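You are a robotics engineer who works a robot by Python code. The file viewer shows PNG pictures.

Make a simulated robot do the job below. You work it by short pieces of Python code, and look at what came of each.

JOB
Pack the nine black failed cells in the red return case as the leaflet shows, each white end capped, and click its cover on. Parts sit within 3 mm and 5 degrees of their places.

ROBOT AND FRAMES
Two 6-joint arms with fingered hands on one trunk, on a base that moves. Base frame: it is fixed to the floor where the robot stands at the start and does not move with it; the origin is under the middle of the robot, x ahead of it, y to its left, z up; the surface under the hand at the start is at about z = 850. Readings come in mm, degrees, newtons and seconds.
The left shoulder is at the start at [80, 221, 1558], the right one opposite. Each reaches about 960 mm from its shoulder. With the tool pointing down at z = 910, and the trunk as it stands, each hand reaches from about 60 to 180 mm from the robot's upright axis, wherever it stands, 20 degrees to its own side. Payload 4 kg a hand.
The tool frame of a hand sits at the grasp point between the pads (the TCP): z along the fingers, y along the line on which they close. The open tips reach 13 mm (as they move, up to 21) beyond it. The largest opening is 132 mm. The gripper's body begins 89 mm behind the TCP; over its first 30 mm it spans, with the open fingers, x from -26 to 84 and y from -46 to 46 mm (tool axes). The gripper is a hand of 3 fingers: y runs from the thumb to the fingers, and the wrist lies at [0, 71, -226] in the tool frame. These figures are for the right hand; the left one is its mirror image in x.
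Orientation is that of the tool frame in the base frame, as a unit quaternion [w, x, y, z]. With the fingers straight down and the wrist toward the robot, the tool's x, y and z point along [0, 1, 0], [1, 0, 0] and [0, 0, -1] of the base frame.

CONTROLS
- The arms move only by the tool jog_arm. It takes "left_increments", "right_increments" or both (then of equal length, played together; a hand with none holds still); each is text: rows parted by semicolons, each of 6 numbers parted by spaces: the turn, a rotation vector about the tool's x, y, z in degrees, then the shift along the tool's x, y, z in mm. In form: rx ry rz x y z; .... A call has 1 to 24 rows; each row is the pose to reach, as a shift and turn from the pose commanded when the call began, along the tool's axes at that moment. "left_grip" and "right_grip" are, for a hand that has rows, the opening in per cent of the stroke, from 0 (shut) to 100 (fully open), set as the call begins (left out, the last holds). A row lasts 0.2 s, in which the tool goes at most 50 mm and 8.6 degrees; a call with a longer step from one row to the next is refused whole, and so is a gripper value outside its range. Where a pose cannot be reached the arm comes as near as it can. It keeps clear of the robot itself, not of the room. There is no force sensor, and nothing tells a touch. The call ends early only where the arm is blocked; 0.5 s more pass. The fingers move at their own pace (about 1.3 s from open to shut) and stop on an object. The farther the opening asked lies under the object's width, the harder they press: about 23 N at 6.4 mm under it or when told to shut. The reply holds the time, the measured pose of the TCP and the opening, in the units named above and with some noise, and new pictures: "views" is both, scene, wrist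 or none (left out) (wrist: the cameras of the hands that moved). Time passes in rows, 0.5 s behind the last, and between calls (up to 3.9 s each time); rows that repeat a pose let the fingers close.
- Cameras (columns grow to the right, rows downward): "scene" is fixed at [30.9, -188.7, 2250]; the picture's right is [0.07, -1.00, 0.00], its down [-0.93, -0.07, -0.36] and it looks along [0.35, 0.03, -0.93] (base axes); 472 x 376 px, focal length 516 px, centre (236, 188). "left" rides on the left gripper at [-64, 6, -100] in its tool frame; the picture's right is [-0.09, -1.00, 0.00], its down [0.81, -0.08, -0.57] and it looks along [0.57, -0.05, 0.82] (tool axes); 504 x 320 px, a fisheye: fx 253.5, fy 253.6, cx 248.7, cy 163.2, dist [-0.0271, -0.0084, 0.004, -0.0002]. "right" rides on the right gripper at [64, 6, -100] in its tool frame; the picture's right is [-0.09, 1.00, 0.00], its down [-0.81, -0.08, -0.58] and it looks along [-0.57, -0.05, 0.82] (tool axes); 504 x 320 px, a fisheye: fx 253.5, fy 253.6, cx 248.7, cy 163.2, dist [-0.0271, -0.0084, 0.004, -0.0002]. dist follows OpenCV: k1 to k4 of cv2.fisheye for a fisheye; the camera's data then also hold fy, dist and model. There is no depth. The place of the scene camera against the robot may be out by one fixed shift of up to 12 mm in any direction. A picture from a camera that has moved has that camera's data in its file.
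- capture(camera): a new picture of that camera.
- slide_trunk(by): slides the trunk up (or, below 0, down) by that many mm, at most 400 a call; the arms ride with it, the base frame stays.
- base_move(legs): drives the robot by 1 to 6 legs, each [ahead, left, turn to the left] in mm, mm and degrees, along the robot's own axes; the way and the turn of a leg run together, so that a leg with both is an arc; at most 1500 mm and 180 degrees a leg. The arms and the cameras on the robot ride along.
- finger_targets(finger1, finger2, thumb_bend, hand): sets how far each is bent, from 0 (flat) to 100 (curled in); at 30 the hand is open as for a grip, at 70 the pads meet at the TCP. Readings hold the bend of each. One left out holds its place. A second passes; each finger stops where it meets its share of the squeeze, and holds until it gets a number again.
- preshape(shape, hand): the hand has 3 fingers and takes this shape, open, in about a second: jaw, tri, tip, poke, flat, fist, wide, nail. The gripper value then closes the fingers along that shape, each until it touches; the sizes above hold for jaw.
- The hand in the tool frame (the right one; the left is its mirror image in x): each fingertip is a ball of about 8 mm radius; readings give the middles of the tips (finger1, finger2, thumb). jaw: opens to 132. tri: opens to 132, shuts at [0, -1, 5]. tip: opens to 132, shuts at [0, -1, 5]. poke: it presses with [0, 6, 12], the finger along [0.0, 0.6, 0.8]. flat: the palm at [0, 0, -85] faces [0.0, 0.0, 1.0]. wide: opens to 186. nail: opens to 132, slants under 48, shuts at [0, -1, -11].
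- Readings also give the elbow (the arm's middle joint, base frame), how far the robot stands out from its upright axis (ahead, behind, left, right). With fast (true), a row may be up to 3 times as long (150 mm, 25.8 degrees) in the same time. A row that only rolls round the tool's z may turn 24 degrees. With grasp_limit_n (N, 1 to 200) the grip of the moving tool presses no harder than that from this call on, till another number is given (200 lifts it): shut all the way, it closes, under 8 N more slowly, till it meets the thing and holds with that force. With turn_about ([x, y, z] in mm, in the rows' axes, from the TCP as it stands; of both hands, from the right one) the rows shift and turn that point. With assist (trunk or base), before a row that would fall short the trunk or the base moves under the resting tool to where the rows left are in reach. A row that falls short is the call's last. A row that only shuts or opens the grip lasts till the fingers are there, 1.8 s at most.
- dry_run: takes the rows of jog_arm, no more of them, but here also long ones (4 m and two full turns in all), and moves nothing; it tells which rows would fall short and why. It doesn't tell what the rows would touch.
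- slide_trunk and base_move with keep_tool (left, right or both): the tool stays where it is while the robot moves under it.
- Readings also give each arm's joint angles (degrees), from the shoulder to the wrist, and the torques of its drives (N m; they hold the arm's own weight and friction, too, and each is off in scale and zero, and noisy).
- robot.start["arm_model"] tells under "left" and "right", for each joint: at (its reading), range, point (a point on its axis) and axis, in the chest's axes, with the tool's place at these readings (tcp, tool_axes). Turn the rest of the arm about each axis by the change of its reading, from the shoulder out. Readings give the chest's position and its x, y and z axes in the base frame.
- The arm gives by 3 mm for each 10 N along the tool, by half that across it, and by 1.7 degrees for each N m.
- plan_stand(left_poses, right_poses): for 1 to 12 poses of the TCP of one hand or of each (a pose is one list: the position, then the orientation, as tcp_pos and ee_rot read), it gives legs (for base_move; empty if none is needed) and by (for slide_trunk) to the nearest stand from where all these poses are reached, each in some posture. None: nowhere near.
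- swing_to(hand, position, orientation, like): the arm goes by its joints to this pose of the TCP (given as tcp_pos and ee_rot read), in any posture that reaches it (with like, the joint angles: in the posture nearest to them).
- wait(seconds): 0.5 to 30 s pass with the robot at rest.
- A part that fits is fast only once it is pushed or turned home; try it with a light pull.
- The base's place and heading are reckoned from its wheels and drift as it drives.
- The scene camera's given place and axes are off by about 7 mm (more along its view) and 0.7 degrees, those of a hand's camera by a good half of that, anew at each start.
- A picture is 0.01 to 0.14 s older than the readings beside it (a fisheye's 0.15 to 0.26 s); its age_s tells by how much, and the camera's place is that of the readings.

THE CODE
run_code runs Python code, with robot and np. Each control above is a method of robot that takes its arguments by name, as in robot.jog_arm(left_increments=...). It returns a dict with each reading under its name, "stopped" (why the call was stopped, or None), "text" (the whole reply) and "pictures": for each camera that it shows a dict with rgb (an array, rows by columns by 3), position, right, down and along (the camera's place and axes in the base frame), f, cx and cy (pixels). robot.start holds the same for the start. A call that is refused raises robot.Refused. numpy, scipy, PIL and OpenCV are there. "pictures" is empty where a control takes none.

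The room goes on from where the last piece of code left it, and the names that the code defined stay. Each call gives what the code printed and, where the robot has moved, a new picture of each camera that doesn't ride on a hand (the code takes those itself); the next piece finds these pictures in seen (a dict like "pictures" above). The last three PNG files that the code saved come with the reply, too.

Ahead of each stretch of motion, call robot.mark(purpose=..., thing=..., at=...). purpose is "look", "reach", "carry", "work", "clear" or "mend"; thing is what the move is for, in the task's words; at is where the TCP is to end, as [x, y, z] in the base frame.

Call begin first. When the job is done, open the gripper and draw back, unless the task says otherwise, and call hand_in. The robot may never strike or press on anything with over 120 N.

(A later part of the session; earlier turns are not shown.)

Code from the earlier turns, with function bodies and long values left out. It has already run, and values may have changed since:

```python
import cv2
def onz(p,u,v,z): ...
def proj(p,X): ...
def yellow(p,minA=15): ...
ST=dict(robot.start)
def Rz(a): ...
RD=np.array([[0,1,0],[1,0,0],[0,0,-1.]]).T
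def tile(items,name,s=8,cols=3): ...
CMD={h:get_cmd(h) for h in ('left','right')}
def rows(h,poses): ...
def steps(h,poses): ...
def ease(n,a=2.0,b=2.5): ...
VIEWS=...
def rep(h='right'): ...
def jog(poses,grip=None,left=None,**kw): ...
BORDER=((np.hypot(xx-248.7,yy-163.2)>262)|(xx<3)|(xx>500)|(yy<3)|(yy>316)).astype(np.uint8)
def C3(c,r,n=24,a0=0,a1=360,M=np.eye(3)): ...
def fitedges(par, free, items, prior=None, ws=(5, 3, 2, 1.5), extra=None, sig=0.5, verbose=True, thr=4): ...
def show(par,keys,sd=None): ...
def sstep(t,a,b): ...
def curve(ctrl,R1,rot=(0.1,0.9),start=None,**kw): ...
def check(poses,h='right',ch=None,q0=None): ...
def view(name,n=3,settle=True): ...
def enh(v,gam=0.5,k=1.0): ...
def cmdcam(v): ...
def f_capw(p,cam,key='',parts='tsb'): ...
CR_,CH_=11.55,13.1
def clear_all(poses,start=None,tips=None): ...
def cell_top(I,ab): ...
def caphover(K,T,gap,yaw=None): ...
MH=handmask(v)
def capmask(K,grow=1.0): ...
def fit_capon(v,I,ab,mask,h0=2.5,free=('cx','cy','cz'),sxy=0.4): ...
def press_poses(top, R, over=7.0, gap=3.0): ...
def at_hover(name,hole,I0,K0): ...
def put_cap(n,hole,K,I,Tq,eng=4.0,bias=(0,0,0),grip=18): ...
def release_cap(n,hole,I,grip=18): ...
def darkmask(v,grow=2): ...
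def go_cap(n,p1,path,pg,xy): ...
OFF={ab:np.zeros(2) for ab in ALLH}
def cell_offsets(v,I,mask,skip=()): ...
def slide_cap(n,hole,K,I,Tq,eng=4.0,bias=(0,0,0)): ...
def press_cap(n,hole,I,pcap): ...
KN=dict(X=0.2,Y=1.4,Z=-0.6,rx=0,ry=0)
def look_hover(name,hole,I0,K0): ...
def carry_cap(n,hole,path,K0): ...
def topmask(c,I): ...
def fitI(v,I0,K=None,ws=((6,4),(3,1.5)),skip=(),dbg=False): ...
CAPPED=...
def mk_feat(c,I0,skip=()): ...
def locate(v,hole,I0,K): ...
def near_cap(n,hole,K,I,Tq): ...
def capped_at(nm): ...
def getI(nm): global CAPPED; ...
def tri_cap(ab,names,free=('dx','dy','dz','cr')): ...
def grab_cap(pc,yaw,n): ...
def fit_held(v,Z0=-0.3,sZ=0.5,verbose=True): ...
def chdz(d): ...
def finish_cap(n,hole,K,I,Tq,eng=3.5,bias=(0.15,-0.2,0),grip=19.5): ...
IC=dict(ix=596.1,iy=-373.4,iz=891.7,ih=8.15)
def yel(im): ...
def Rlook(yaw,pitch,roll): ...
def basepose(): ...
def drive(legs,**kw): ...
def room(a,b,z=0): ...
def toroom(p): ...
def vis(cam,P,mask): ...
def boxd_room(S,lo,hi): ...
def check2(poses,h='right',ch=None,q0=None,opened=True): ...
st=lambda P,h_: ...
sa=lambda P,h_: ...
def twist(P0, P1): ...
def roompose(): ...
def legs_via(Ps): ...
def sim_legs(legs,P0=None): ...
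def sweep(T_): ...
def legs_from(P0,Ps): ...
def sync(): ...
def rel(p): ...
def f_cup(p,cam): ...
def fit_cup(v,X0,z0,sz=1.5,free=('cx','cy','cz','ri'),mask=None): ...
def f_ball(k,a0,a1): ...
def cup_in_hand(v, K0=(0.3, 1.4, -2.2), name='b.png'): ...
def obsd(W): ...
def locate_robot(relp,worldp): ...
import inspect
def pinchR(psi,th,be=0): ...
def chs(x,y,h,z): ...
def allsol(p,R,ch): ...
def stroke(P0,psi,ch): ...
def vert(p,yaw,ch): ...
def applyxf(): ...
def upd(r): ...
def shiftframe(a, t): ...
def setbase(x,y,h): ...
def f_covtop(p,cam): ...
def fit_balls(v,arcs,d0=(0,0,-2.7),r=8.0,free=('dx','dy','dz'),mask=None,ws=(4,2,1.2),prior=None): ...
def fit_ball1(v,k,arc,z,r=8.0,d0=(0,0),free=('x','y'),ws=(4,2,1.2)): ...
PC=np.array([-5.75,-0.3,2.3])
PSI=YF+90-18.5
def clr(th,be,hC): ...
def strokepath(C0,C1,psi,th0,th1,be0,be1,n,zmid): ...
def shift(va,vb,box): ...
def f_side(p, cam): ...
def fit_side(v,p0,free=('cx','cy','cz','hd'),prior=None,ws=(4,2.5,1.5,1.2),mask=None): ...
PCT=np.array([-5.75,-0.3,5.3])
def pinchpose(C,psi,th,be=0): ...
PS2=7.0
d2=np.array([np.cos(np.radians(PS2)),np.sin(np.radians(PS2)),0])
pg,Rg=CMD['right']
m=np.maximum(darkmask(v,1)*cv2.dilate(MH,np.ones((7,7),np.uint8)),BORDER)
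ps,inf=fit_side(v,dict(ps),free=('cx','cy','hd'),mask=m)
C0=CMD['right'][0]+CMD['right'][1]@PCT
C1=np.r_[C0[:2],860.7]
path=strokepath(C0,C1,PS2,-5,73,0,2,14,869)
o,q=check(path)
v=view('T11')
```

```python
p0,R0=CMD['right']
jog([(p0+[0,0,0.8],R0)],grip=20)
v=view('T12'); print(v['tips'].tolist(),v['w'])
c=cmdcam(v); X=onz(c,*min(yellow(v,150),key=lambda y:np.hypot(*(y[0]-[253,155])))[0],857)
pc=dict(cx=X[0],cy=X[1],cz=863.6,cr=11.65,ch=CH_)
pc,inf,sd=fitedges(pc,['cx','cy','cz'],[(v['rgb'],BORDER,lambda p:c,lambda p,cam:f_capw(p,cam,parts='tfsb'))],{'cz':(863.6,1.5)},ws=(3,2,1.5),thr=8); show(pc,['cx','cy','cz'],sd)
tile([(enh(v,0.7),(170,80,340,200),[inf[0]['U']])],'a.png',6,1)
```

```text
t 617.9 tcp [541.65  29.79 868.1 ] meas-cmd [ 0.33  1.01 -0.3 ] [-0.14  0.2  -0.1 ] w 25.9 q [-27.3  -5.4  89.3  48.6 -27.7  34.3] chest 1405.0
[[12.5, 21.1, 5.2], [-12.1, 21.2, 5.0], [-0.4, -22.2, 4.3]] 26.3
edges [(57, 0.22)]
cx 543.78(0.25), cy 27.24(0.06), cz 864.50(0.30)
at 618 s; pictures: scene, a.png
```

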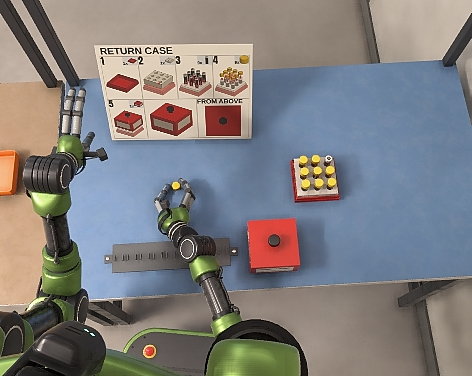

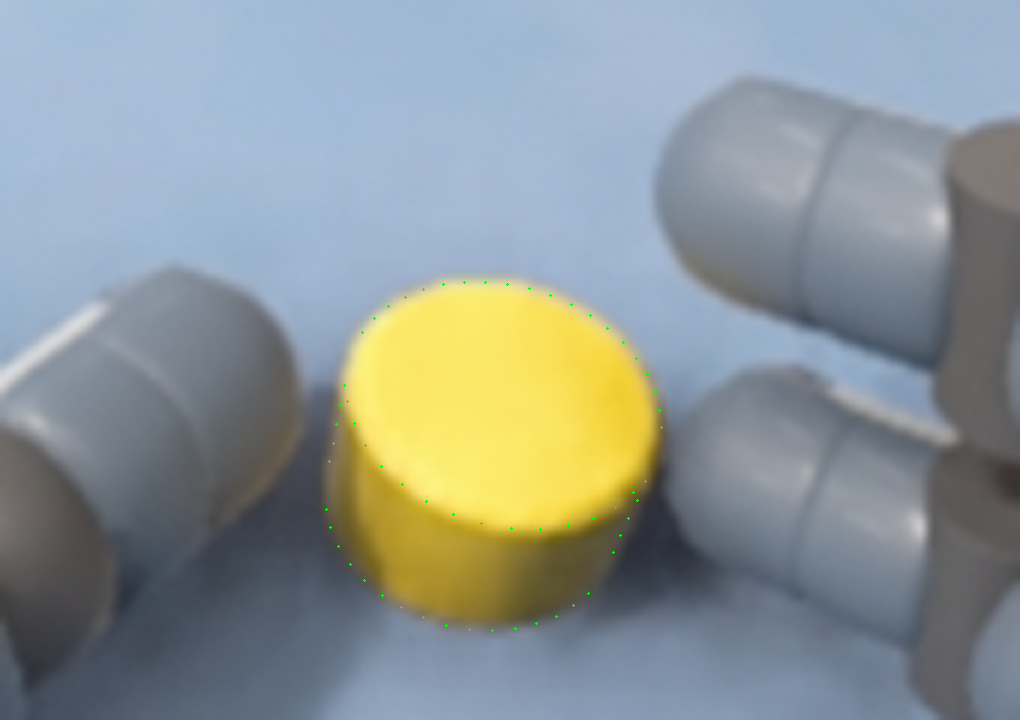

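```python
CW=np.array([547.2,27.6]); Y9=PS2+18.5-90
Rg=Rz(Y9)@RD; pg=np.r_[CW,865.9]-Rg@[0.1,1.0,0]
C0=CMD['right'][0]+CMD['right'][1]@PCT; C1=pg+Rg@PCT; path=[]
for s in ease(12,2,2.5):
    C=C0+(C1-C0)*sstep(s,0.3,1.0); C[2]=C0[2]+(C1[2]-C0[2])*s+6*np.sin(np.pi*s)**0.6
    path.append(pinchpose(C,PS2,73*(1-s),2*(1-s)))
path[-1]=(pg,Rg)
o,q=check(path); print(steps('right',path),o[:,3:].min(0).round(1),q)
robot.mark(purpose='reach',thing='yellow cap 9',at=[float(x) for x in pg])
jog(path,grip=27)
v=view('T13'); print(v['tips'].tolist(),v['w'])
c=cmdcam(v); pc=dict(cx=CW[0],cy=CW[1],cz=867.5,cr=CR_,ch=CH_)
pc,inf,sd=fitedges(pc,['cx','cy','cz'],[(v['rgb'],BORDER,lambda p:c,f_capw)],{'cz':(867.5,0.6)},ws=(4,3,2,1.5),thr=8); show(pc,['cx','cy','cz'],sd)
print('cap top in tool',Rg.T@(np.array([pc['cx'],pc['cy'],pc['cz']])-pg))
tile([(enh(v,0.7),(170,80,340,200),[inf[0]['U']])],'a.png',6,1)
```

```text
(np.float64(2.2495394192784643), np.float64(7.451770768844521)) [ 17.2   0.   79.4 117.3   3.5] [-18.77  31.25  62.78  40.11 -97.81  87.09]
t 621.4 tcp [547.51  28.92 867.1 ] meas-cmd [0.83 0.46 1.2 ] [ 0.09  0.24 -0.08] w 35.9 q [-19.1  30.6  64.4  40.2 -98.3  87.9] chest 1406.3
[[11.3, 26.4, 5.3], [-11.6, 26.0, 4.7], [-0.3, -27.9, 4.0]] 35.9
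edges [(44, 0.27)]
cx 545.64(0.17), cy 27.60(0.09), cz 865.76(0.29)
cap top in tool [-1.31  0.33  0.14]
at 622 s; pictures: scene, a.png
```

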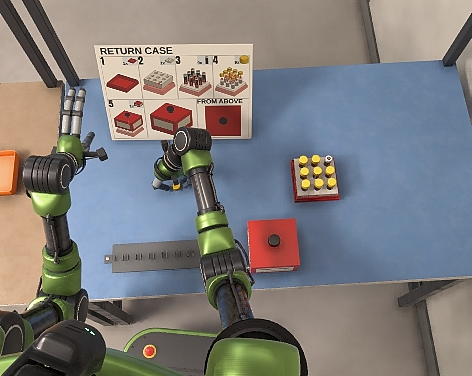

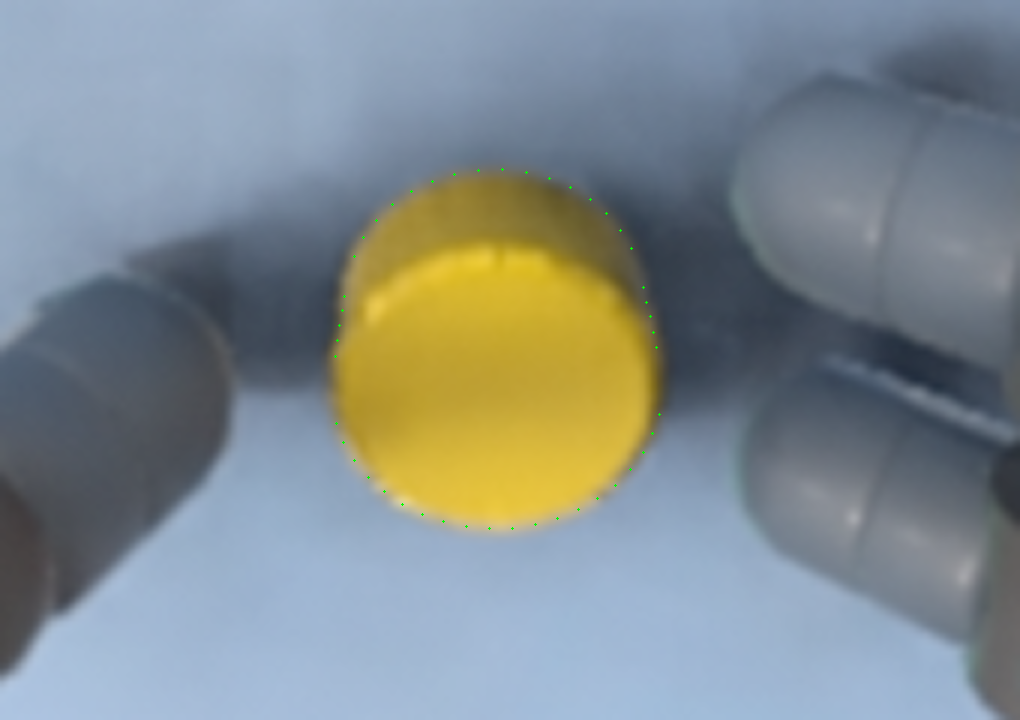

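```python
pg2=pg+Rg@[-0.7,-0.3,0]-[0,0,1.5]
jog([(pg2,Rg)]*2,grip=11,grasp_limit_n=6)
v=view('C9h2'); print(v['tips'].tolist(),v['w']); rep()
K,inf=fit_held(v,Z0=-1.8,sZ=0.7)
tile([(enh(v,0.7),(170,70,340,200),[inf[0]['U']])],'a.png',6,1)
```

```text
t 622.9 tcp [546.96  29.17 864.5 ] meas-cmd [1.04 0.74 0.1 ] [ 0.09  0.24 -0.08] w 21.3 q [-19.1  30.4  64.3  40.2 -98.1  87.8] chest 1406.3
[[11.4, 16.4, 5.3], [-12.2, 16.9, 4.9], [-0.4, -16.9, 3.4]] 19.9
t 623.4 tcp [546.96  29.17 864.6 ] meas-cmd [1.04 0.74 0.2 ] [ 0.09  0.24 -0.08] w 19.9 q [-19.1  30.4  64.3  40.2 -98.1  87.8] chest 1406.3
score 30 X -0.74(0.20), Y 1.17(0.08), Z -1.35(0.30)
at 623 s; pictures: scene, a.png
```

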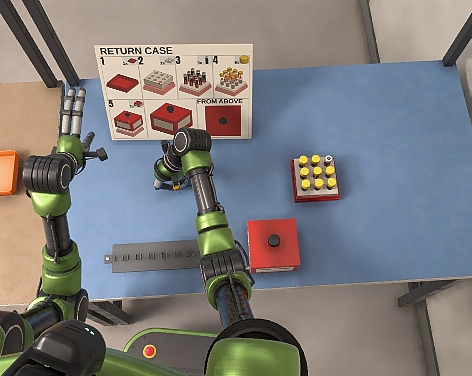

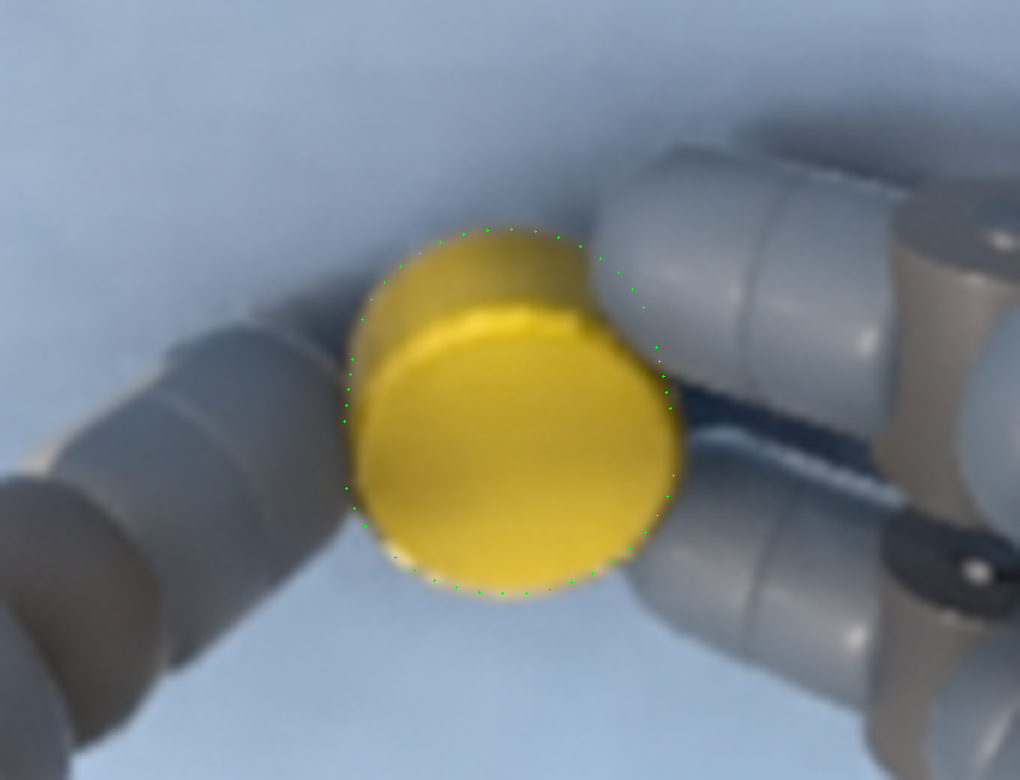

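```python
for w_ in VIEWS:
    if w_['name'] in ('C6h','C6v','C7h','C7v','C8h','C8v','C9h','C9v','F8','F9','R1'): print(w_['name'],w_['tips'].tolist(),w_['w'])
r=robot.capture(camera='right'); upd(r); print(ST['t'],ST['right_fingertips'],ST['right_grip_width'],ST['right_bend'])
v=view('C9h3',settle=False); K,inf=fit_held(v,Z0=-1.8,sZ=0.7)
tile([(enh(v,0.7),(170,70,340,200),[inf[0]['U']])],'a.png',6,1)
```

```text
C6h [[12.0, 13.8, 4.8], [-11.6, 14.7, 4.5], [1.0, -15.8, 3.8]] 17.6
C6v [[12.0, 13.8, 4.8], [-11.6, 14.7, 4.5], [1.0, -15.8, 3.8]] 17.3
C7h [[12.7, 15.0, 4.8], [-12.2, 14.1, 5.0], [0.1, -14.6, 3.0]] 18.2
C7v [[12.7, 15.0, 4.8], [-11.7, 14.5, 4.2], [0.1, -14.6, 3.0]] 18.8
C8h [[12.6, 14.0, 3.4], [-12.4, 15.8, 5.4], [-0.3, -15.5, 2.7]] 18.3
C8v [[12.2, 13.0, 3.3], [-12.4, 14.7, 5.1], [0.4, -15.9, 3.4]] 17.7
C9h [[12.0, 15.4, 5.4], [-11.9, 15.9, 5.3], [0.5, -15.7, 3.4]] 17.9
C9v [[12.0, 13.8, 5.2], [-11.4, 15.1, 4.7], [0.1, -16.3, 3.3]] 14.0
F8 [[11.6, 16.1, 4.8], [-11.8, 16.1, 4.3], [-0.5, -16.5, 3.8]] 17.3
F9 [[11.8, 15.4, 3.7], [-11.8, 16.1, 4.3], [-0.2, -17.1, 3.9]] 17.7
R1 [[11.5, 16.5, 4.3], [-11.8, 16.1, 4.3], [0.9, -16.3, 3.8]] 15.4
623.4 [[11.4, 16.4, 5.3], [-12.2, 16.9, 4.9], [-0.4, -16.9, 3.4]] 19.9 [65.0, 65.0, 64.0]
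score 30 X -0.72(0.20), Y 1.17(0.08), Z -1.38(0.30)
at 623 s; pictures: a.png
```

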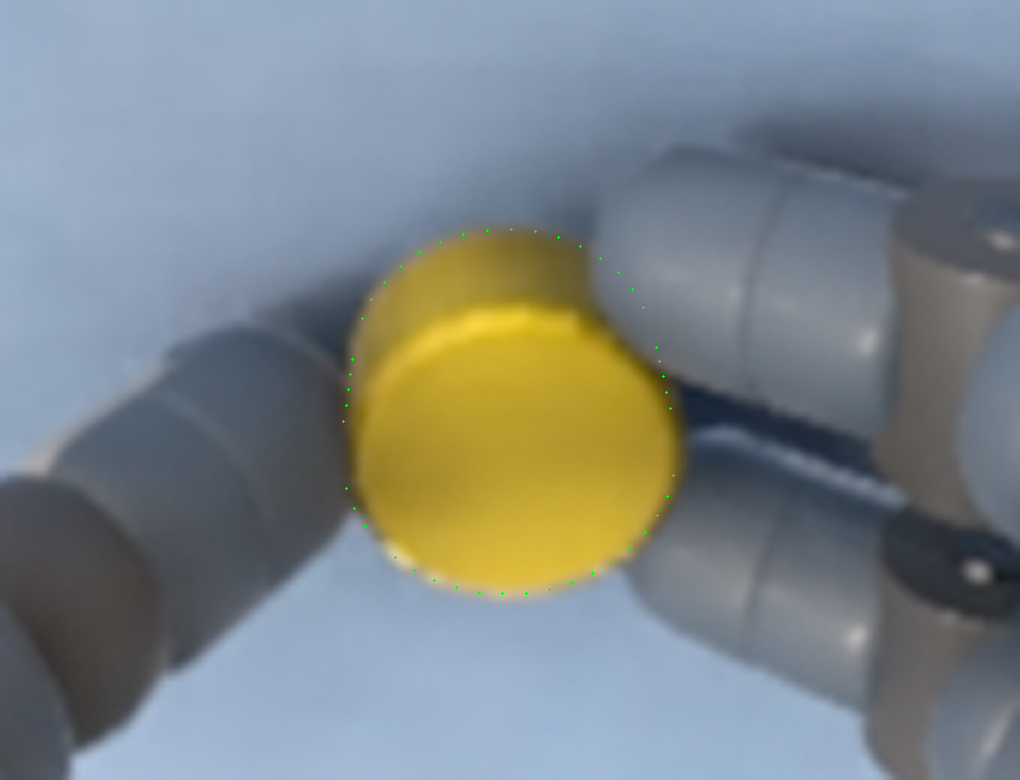

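```python
hole=(1,-1); Tq=cell_top(IC,hole)+np.r_[OFF[hole],0]
ph,Rh=caphover(K,Tq,16.0); p0,R0=CMD['right']
pl=p0+[0,0,12]
path=curve([pl+[0,0,50],pl+[20,-100,125],ph+[-15,110,50],ph+[0,0,30],ph],Rh,start=(pl,R0),vmax=40,wmax=8.2,rot=(0.03,0.88))
o,q=check(path); print(len(path),o.round(0)[::2],q); print(clear_all(path).round(1))
r=robot.dry_run(right_increments=rows('right',path)); print(r['text'][:100])
```

```text
19 [[ 546.   27.  886.   15.    0.  127.  128.   24.]
 [ 554.   -8.  928.   12.    0.  118.  143.   66.]
 [ 564.  -55.  952.   14.    0.  110.  150.   90.]
 [ 575. -104.  968.   17.    0.  106.  156.  106.]
 [ 587. -154.  979.   20.    0.  106.  163.  117.]
 [ 598. -206.  986.   24.    0.  108.  156.  124.]
 [ 610. -260.  989.   28.    0.  110.  152.  127.]
 [ 622. -318.  987.   22.    0.  114.  173.  125.]
 [ 635. -383.  975.   19.    0.  122.  217.  113.]
 [ 638. -404.  956.   21.    0.  124.  229.   94.]] [ 20.15  32.18  76.2   19.41 -73.28 150.64]
[99.  99.  99.  99.  99.  99.  99.  99.  99.  99.  99.  82.  63.9 51.  45.9 42.1 33.8 23.5 16.8]
every row is in reach
right fingertips at the last pose, as now bent (base frame): [[893.0, -281.0,
at 623 s; pictures: scene
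```

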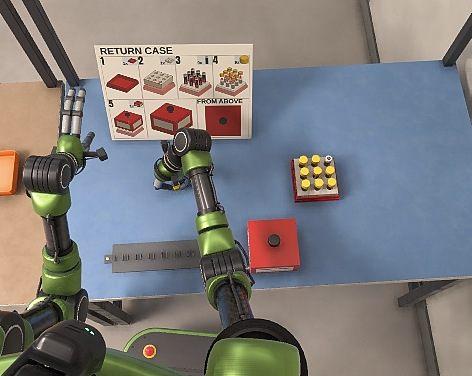

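```python
robot.mark(purpose='carry',thing='yellow cap 9',at=[float(x) for x in ph-[0,0,19]])
jog([(p0,R0),(p0,R0),(p0+[0,0,1.5],R0),(p0+[0,0,6],R0),(pl,R0)],grip=8,grasp_limit_n=8)
v=view('C9h4',settle=False); print(v['tips'].tolist(),v['w']); K,inf=fit_held(v,Z0=-1.6,sZ=0.7)
tile([(enh(v,0.7),(170,70,340,200),[inf[0]['U']])],'a.png',6,1)
```

```text
t 624.9 tcp [545.48  28.62 875.6 ] meas-cmd [-0.44  0.19 -0.8 ] [ 0.09  0.24 -0.08] w 18.6 q [-19.1  30.2  66.6  40.4 -99.6  89.1] chest 1406.3
[[11.7, 15.9, 4.4], [-12.1, 16.5, 5.8], [-0.4, -16.9, 3.4]] 18.6
score 28 X -0.43(0.18), Y 1.26(0.08), Z -1.37(0.30)
at 625 s; pictures: scene, a.png
```

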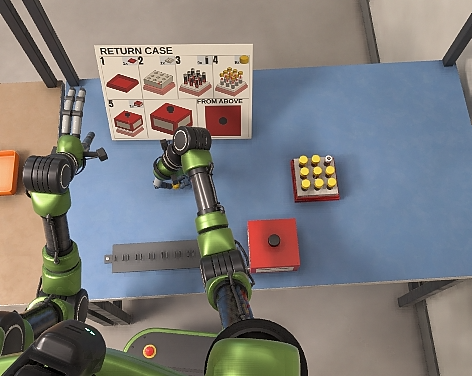

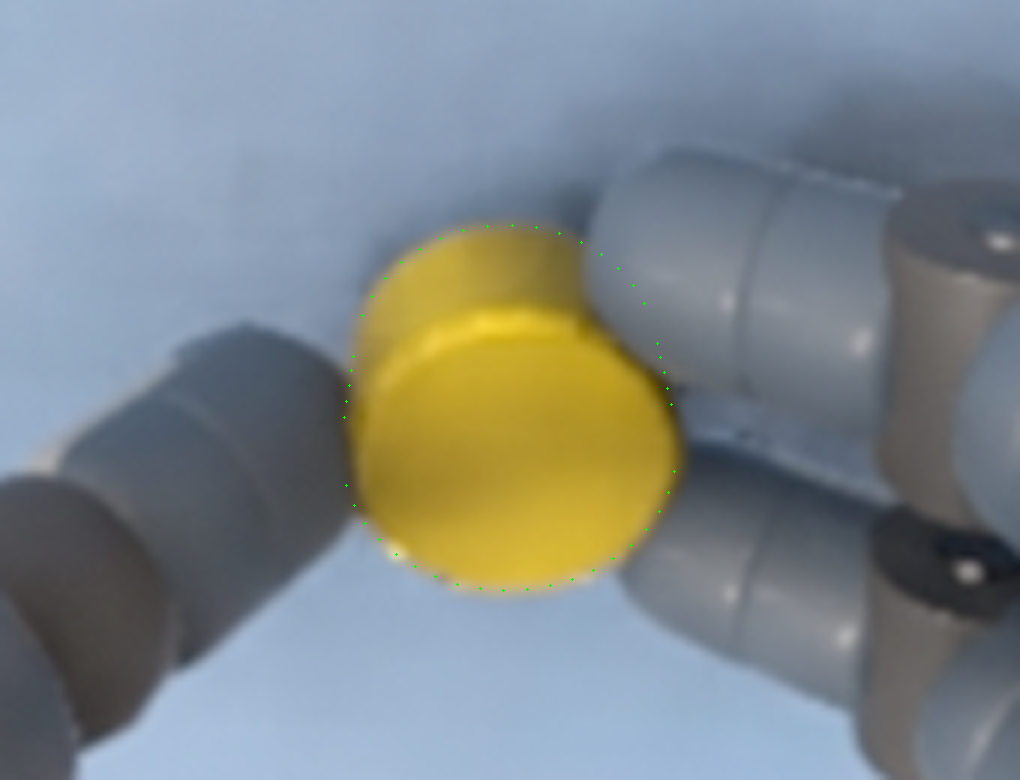

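```python
jog(path)
v=view('C9v2'); print(v['tips'].tolist(),v['w']); K,infk=fit_held(v,Z0=-1.4,sZ=0.5)
c=cmdcam(v)
pts=[np.vstack([proj(c,C3(cell_top(IC,ab)+[0,0,1.8],CR_,24)[0]) for ab in CAPPED]+[proj(c,C3(cell_top(IC,hole),9,24)[0])]),infk[0]['U']]
tile([(v,(70,0,430,240),pts)],'a.png',4,1)
```

```text
t 629.9 tcp [ 637.84 -403.75  956.7 ] meas-cmd [-0.31  0.54  0.58] [-0.01 -0.16  0.06] w 17.8 q [ 20.1  31.5  77.9  19.4 -73.9 150.9] chest 1406.3
[[11.8, 15.7, 4.6], [-12.1, 16.5, 5.8], [-0.4, -17.6, 4.4]] 17.8
score 22 X -0.27(0.18), Y 1.24(0.08), Z -1.69(0.31)
at 630 s; pictures: scene, a.png
```

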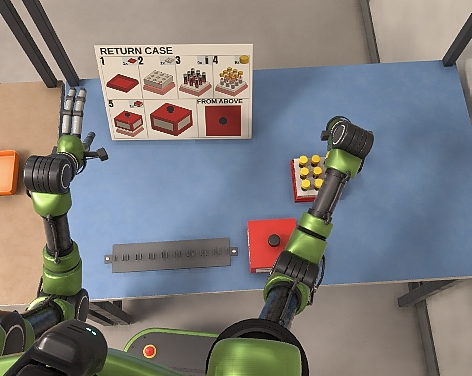

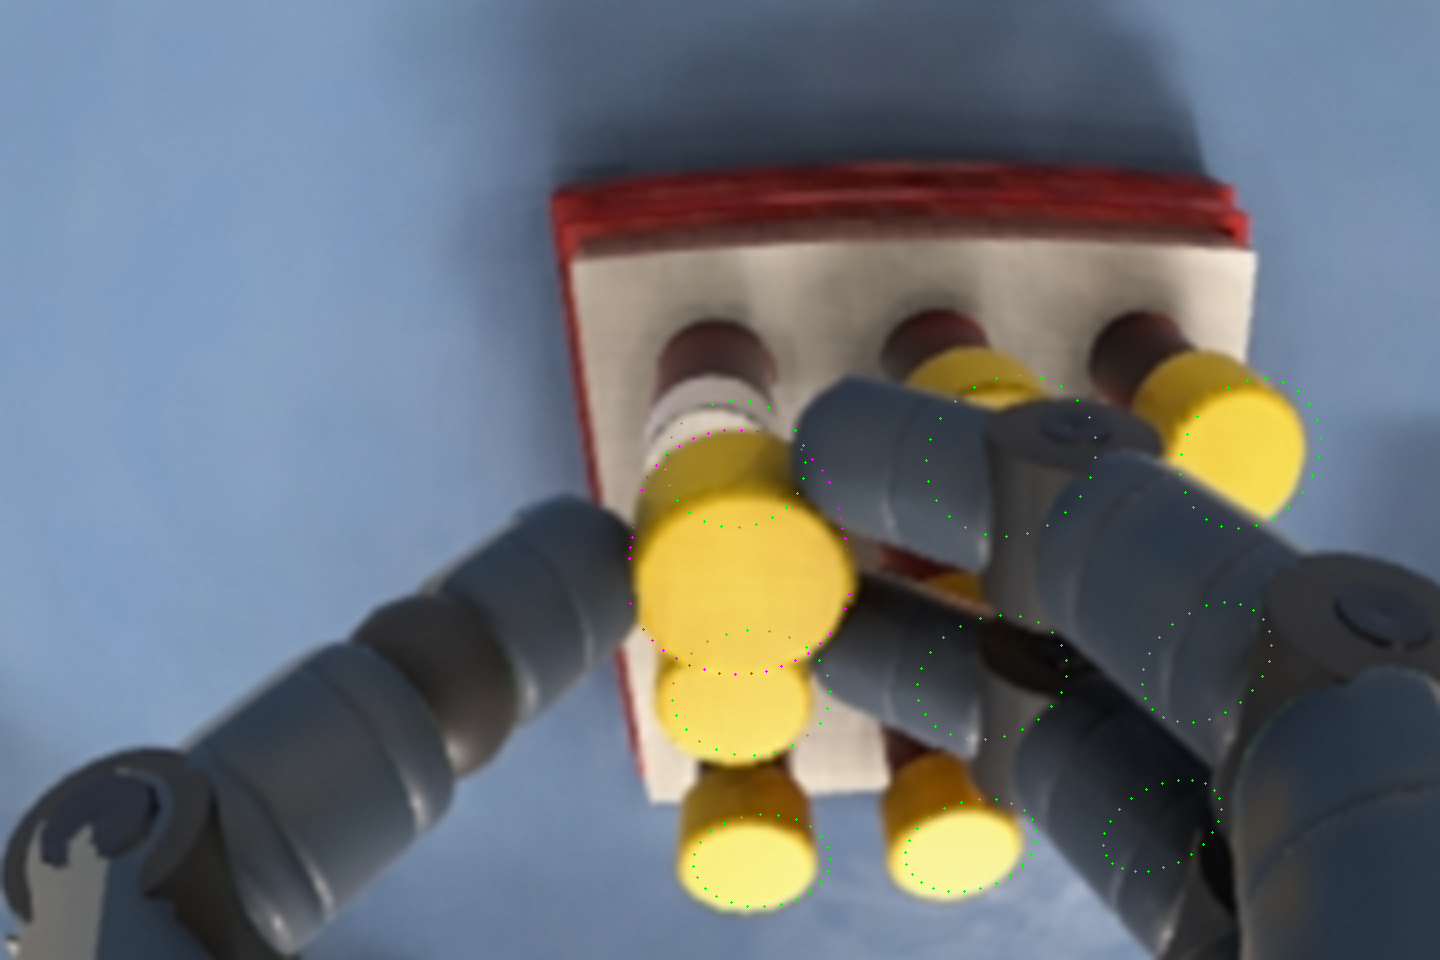

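```python
src=inspect.getsource(fitI).replace("def fitI(","def fitIfree(").replace("(8.08,0.12)","(I['ih'],2.0)"); exec(src)
I0=dict(IC); I0['ix']+=2.2; I0['iy']+=1.0
If=fitIfree(v,I0,K,skip=[hole],dbg=True)
```

```text
edges [(61, 0.07), (36, 0.07)]
edges [(61, 0.07), (36, 0.07)]
edges [(61, 0.07), (36, 0.07), (0, None)]
ix 598.44(0.07), iy -372.49(0.08), iz 891.67(0.20), ih 8.22(0.07)
at 630 s; pictures: a.png
```

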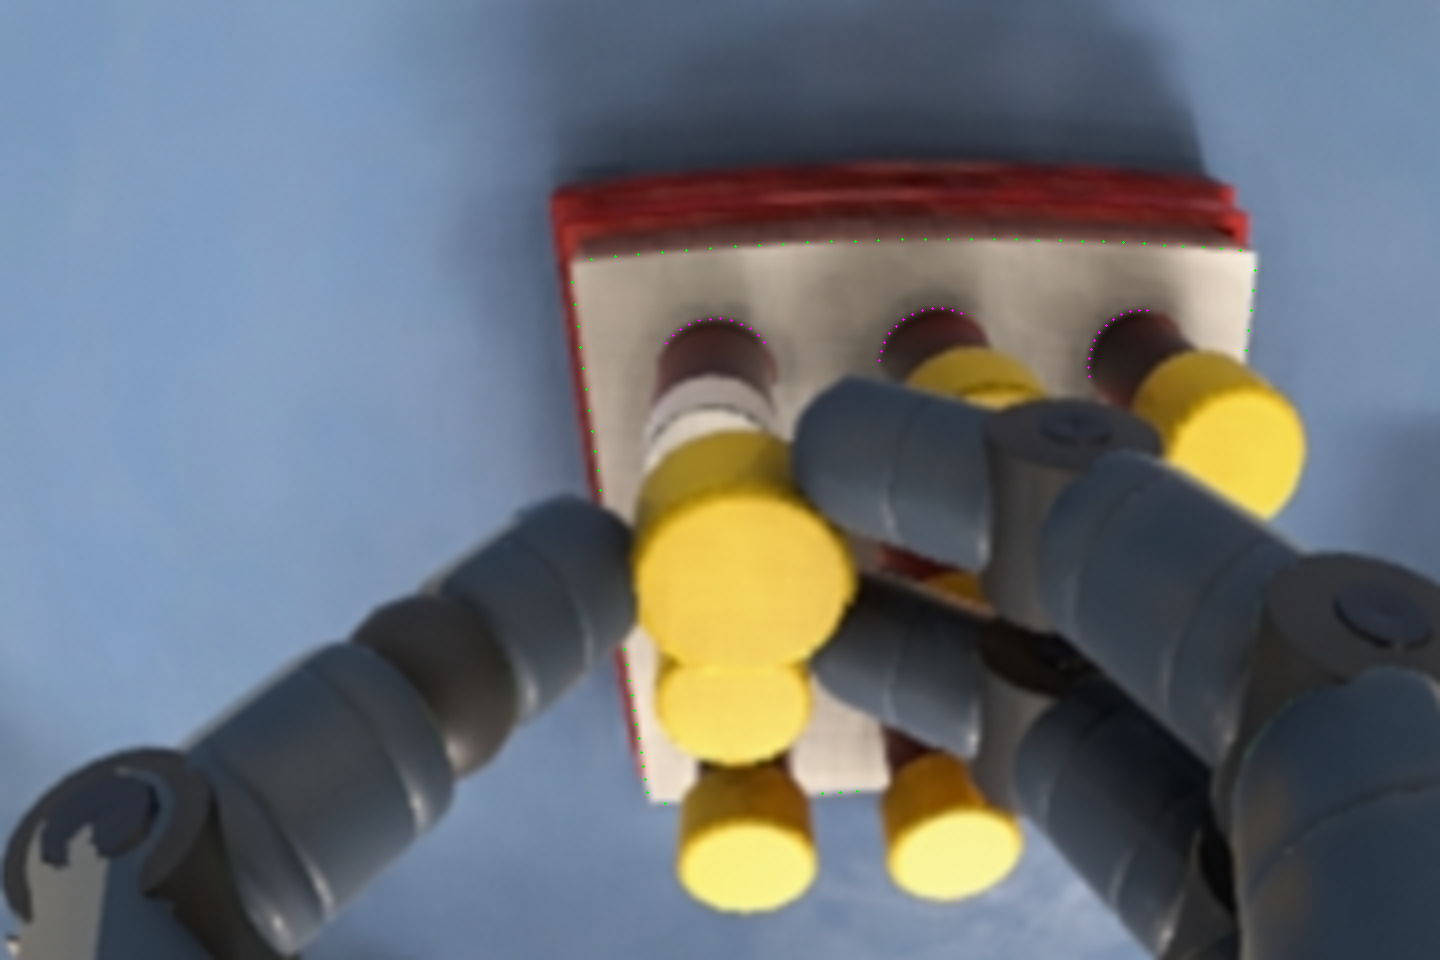

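```python
a_=-0.1; shiftframe(a_,np.array([IC['ix'],IC['iy'],0])-Rz(a_)@[If['ix'],If['iy'],0]); v['cmd']=CMD['right']
I,Tq=locate(v,hole,IC,K)
p1,Rh=caphover(K,Tq,2.0); print(p1-CMD['right'][0])
p0=CMD['right'][0]
jog(curve([np.r_[p1[:2],p0[2]-4],p1],Rh,vmax=6,a=1,b=2))
v,K,I,Tq=look_hover('C9v3',hole,I,K)
```

```text
ix 596.10(0.06), iy -373.40(0.08), iz 891.66(0.20), ih 8.11(0.06)
tops {} -> cell top - cap bottom [  2.38   1.42 -16.35]
[  2.38   1.42 -14.35]
t 631.4 tcp [ 638.77 -403.83  940.9 ] meas-cmd [ 0.64  0.02 -0.87] [-0.01 -0.16 -0.04] w 17.8 q [ 19.9  31.4  75.6  19.5 -71.6 150.3] chest 1406.3
[[11.8, 15.7, 4.6], [-12.1, 16.5, 5.8], [-0.4, -17.6, 4.4]] 17.8
score 30 X -0.26(0.17), Y 1.21(0.08), Z -1.83(0.27)
ix 595.61(0.06), iy -372.93(0.08), iz 891.54(0.18), ih 8.17(0.06)
tops {} -> cell top - cap bottom [-0.5   0.51 -2.26]
edges [(15, 0.05)]
x 636.64(0.15), y -403.36(0.09), z 928.24
cell offset from hole [0.39 0.02]
band - predicted [ 0.24 -0.08  0.  ]
at 632 s; pictures: scene, a.png
```

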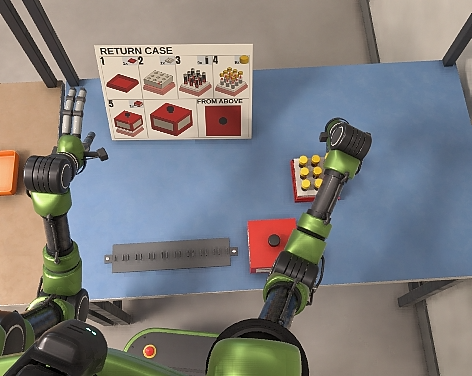

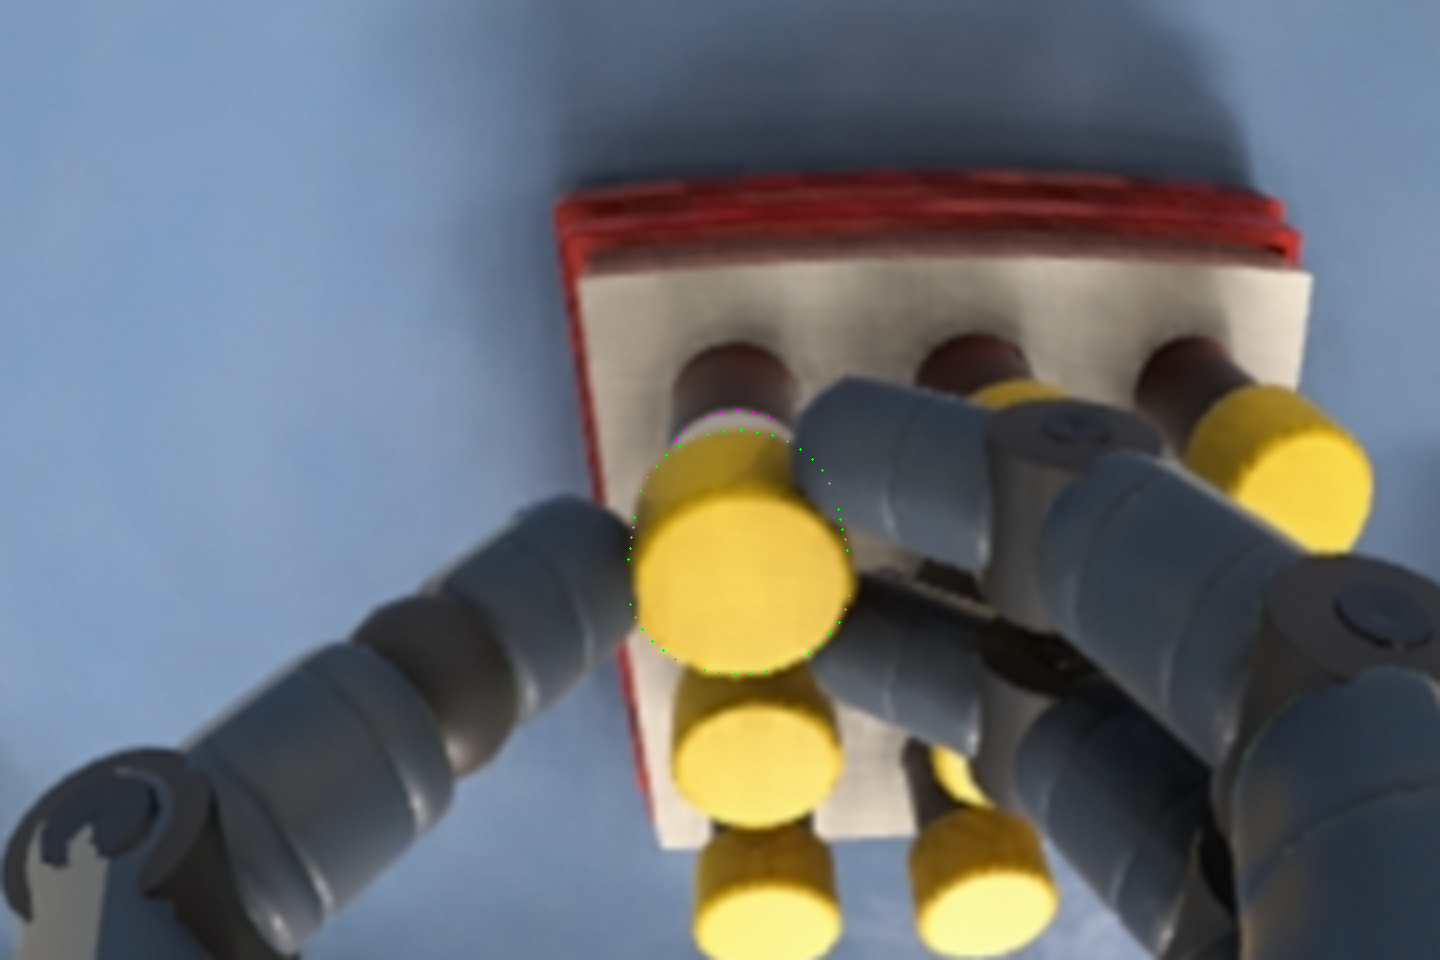

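```python
va,Ia,Ka,ok=slide_cap(9,hole,K,I,Tq,eng=3.2,bias=(0.2,-0.2,0)); print(ok)
```

```text
t 633.1 tcp [ 638.46 -402.2   935.9 ] meas-cmd [ 0.63  1.35 -0.41] [-0.01 -0.16 -0.04] w 17.8 q [ 19.8  31.1  75.3  19.5 -71.  150.2] chest 1406.3
score 31 X -0.22(0.19), Y 1.28(0.07), Z -1.87(0.30)
cap moved in hand [ 0.04  0.07 -0.05]
ix 595.87(0.06), iy -373.89(0.07), iz 891.12(0.17), ih 8.19(0.06)
cell top - cap bottom [-0.01 -0.79  2.74]
True
at 634 s; pictures: scene, c.png
```

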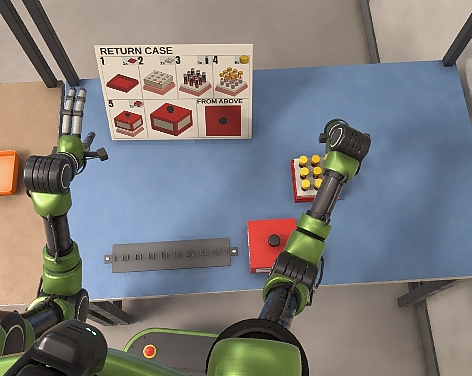

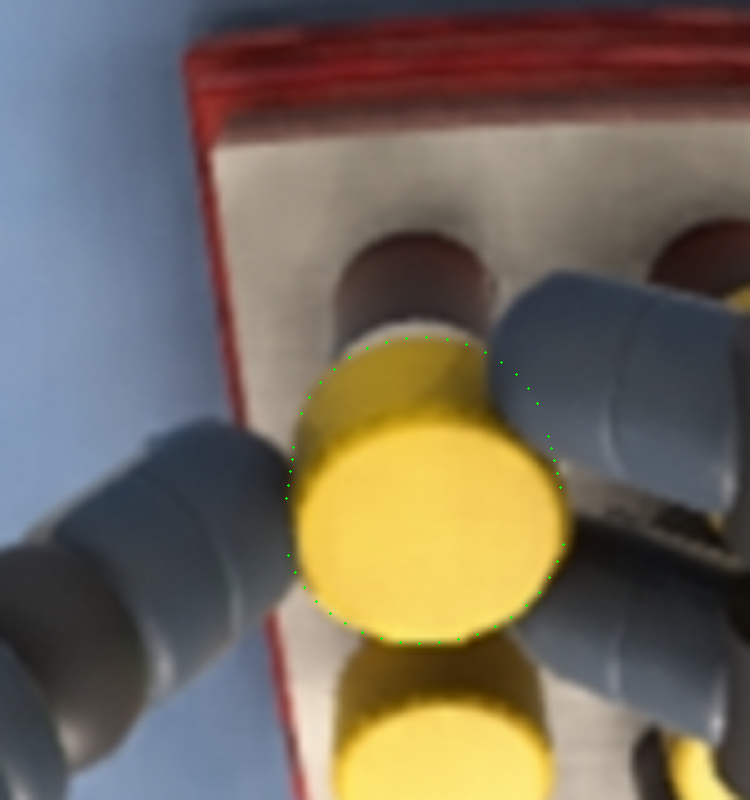

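```python
p0,R0=CMD['right']
jog([(p0+[0,-0.4,-0.3],R0)],grip=19.5,grasp_limit_n=15)
vb=view('C9rel'); Ib=fitI(vb,Ia,KN,ws=((4,3,1.5),))
pcap,inf=fit_capon(vb,Ib,hole,BORDER,h0=4.0)
tile([(vb,(170,40,320,200),[inf[0]['U']])],'a.png',5,2); print(vb['tips'].tolist(),vb['w'])
```

```text
t 634.6 tcp [ 637.3  -401.49  934.7 ] meas-cmd [-0.53  2.46 -1.31] [-0.01 -0.16 -0.04] w 24.9 q [ 19.9  31.1  75.1  19.6 -70.8 150.1] chest 1406.3
ix 595.76(0.06), iy -373.67(0.07), iz 891.87(0.17), ih 8.17(0.06)
(1, -1) cap offset [ 0.58 -0.18  3.99] sd [0.06 0.16 0.29] n 46 med 0.17 r 11.55 h 13.10
[[11.8, 19.1, 4.9], [-11.5, 19.8, 4.1], [-0.6, -21.1, 3.8]] 25.6
at 635 s; pictures: scene, a.png
```

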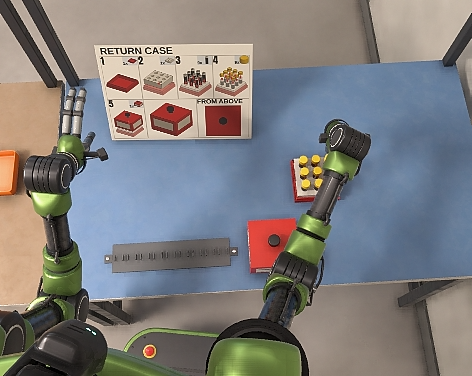

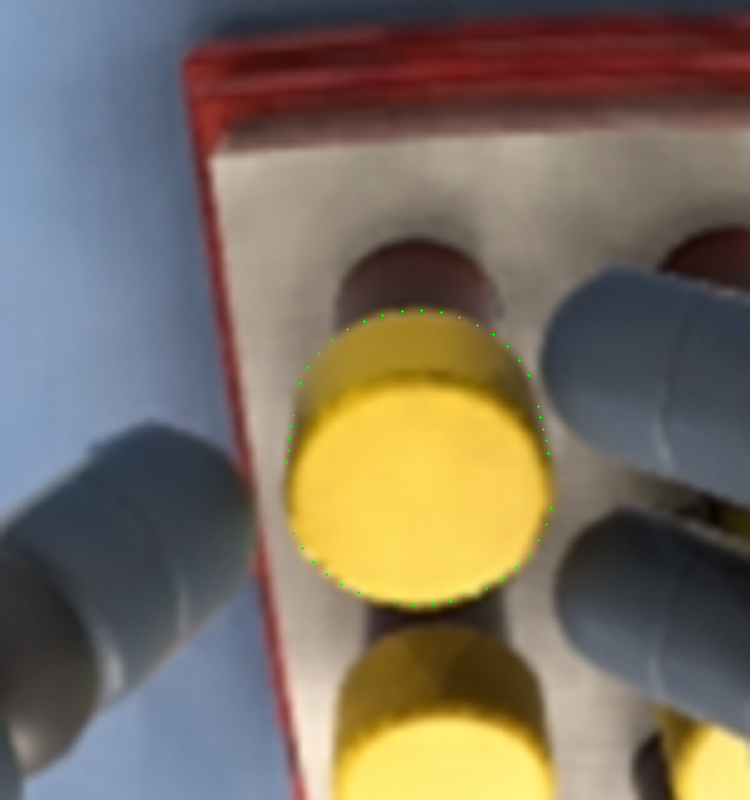

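```python
vp,hgt=press_cap(9,hole,Ib,pcap); print(CAPPED)
```

```text
t 636.3 tcp [ 635.18 -402.91  948.5 ] meas-cmd [ 1.15  1.86 -1.07] [ 0.07 -0.25 -0.04] w 26.5 q [ 20.   30.9  77.7  19.4 -73.1 150.7] chest 1406.3
t 638.8 tcp [ 635.2  -404.47  940.  ] meas-cmd [1.17 0.3  4.43] [-0.01 -0.32 -0.2 ] w 0.0 q [ 20.1  30.7  76.4  19.6 -71.6 150.2] chest 1406.0
[[11.8, 2.3, 3.2], [-12.5, 1.3, 4.7], [0.5, -2.6, 1.5]]
ix 595.85(0.07), iy -373.60(0.08), iz 886.33(0.18), ih 8.18(0.06)
TCP over cell top 12.5 (home: 12.9), arm gives 5.5
[(-1, -1), (-1, 0), (-1, 1), (0, 1), (0, 0), (0, -1), (1, 1), (1, 0), (1, -1)]
at 639 s; pictures: scene, b.png
```

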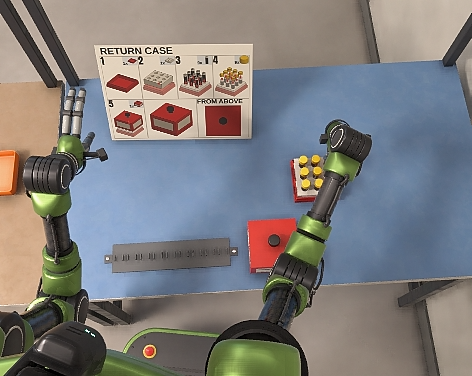

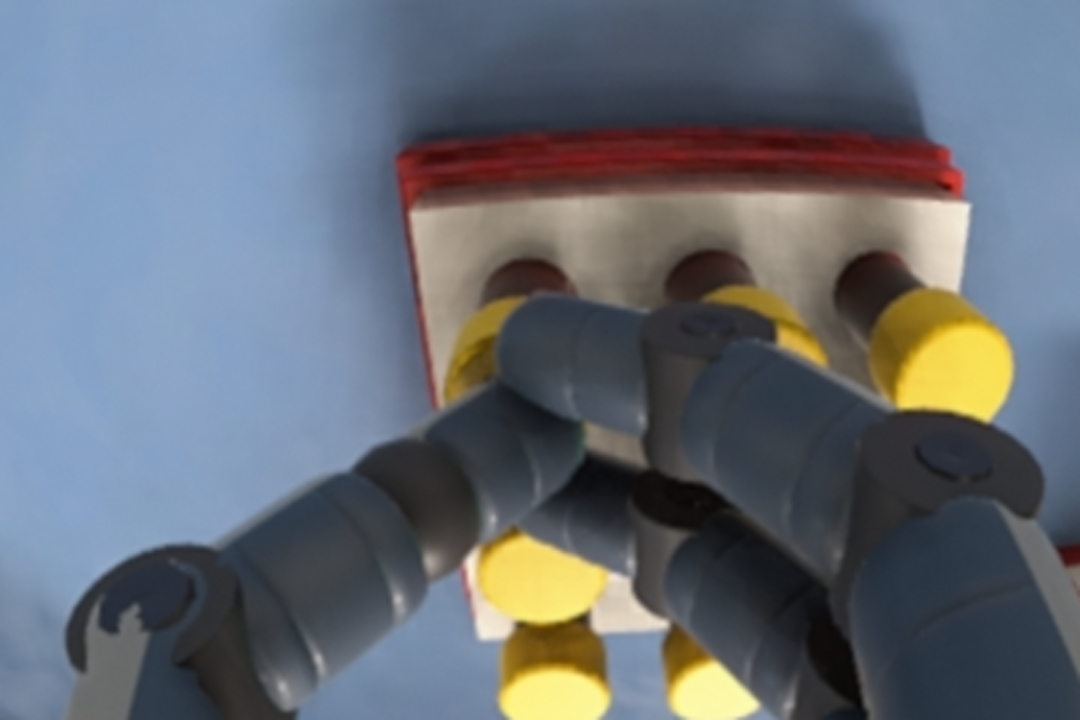

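```python
Kc=np.array([382.3,-260.2,942]); L=[]
skipn={'L1','L2','L3','D1','D2','D3','S1','D4','R1','R2'}|{'F%d'%i for i in range(1,10)}
for i,w_ in enumerate(VIEWS):
    if w_['name'] in skipn or 'cmd' not in w_: continue
    c=cmdcam(w_); u=proj(c,Kc)[0]; d=Kc-c['position']
    if 15<u[0]<489 and 15<u[1]<305 and BORDER[int(u[1]),int(u[0])]==0 and MH[int(u[1]),int(u[0])]==0:
        L.append((round(np.linalg.norm(d)),round(np.degrees(np.arcsin(-d[2]/np.linalg.norm(d)))),w_['name'],i,u.round().tolist()))
print(len(L)); print(sorted(L)[:40]); print(sorted(L,key=lambda x:x[1])[:15])
```

```text
15
[(177, 56, 'R3', 181, [385.0, 80.0]), (269, 19, 'C4on', 126, [459.0, 246.0]), (269, 19, 'C4rel', 127, [459.0, 246.0]), (270, 20, 'C4v2', 125, [457.0, 242.0]), (290, 17, 'C7press', 150, [485.0, 235.0]), (294, 17, 'C7on', 147, [487.0, 233.0]), (294, 17, 'C7rel', 148, [487.0, 233.0]), (294, 17, 'C7rel', 149, [487.0, 233.0]), (297, 19, 'C7v', 146, [482.0, 225.0]), (311, 16, 'C8press', 157, [472.0, 254.0]), (314, 15, 'C8on', 155, [474.0, 253.0]), (314, 15, 'C8rel', 156, [474.0, 253.0]), (316, 16, 'C8v2', 154, [472.0, 249.0]), (317, 17, 'C8v', 153, [470.0, 244.0]), (520, 24, 'C9hi', 158, [488.0, 185.0])]
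[(314, 15, 'C8on', 155, [474.0, 253.0]), (314, 15, 'C8rel', 156, [474.0, 253.0]), (316, 16, 'C8v2', 154, [472.0, 249.0]), (311, 16, 'C8press', 157, [472.0, 254.0]), (294, 17, 'C7on', 147, [487.0, 233.0]), (294, 17, 'C7rel', 148, [487.0, 233.0]), (294, 17, 'C7rel', 149, [487.0, 233.0]), (290, 17, 'C7press', 150, [485.0, 235.0]), (317, 17, 'C8v', 153, [470.0, 244.0]), (269, 19, 'C4on', 126, [459.0, 246.0]), (269, 19, 'C4rel', 127, [459.0, 246.0]), (297, 19, 'C7v', 146, [482.0, 225.0]), (270, 20, 'C4v2', 125, [457.0, 242.0]), (520, 24, 'C9hi', 158, [488.0, 185.0]), (177, 56, 'R3', 181, [385.0, 80.0])]
at 639 s; pictures: none, as the robot has not moved
```

```python
its=[]
for i in (126,147,155,181):
    w_=VIEWS[i]; u=proj(cmdcam(w_),Kc)[0].round().astype(int); x0=min(max(u[0]-35,0),504-70); y0=min(max(u[1]-35,0),250)
    its.append((enh(w_,0.6),(x0,y0,x0+70,y0+70),None))
tile(its,'a.png',8,2)
```

```text
at 639 s; pictures: a.png
```

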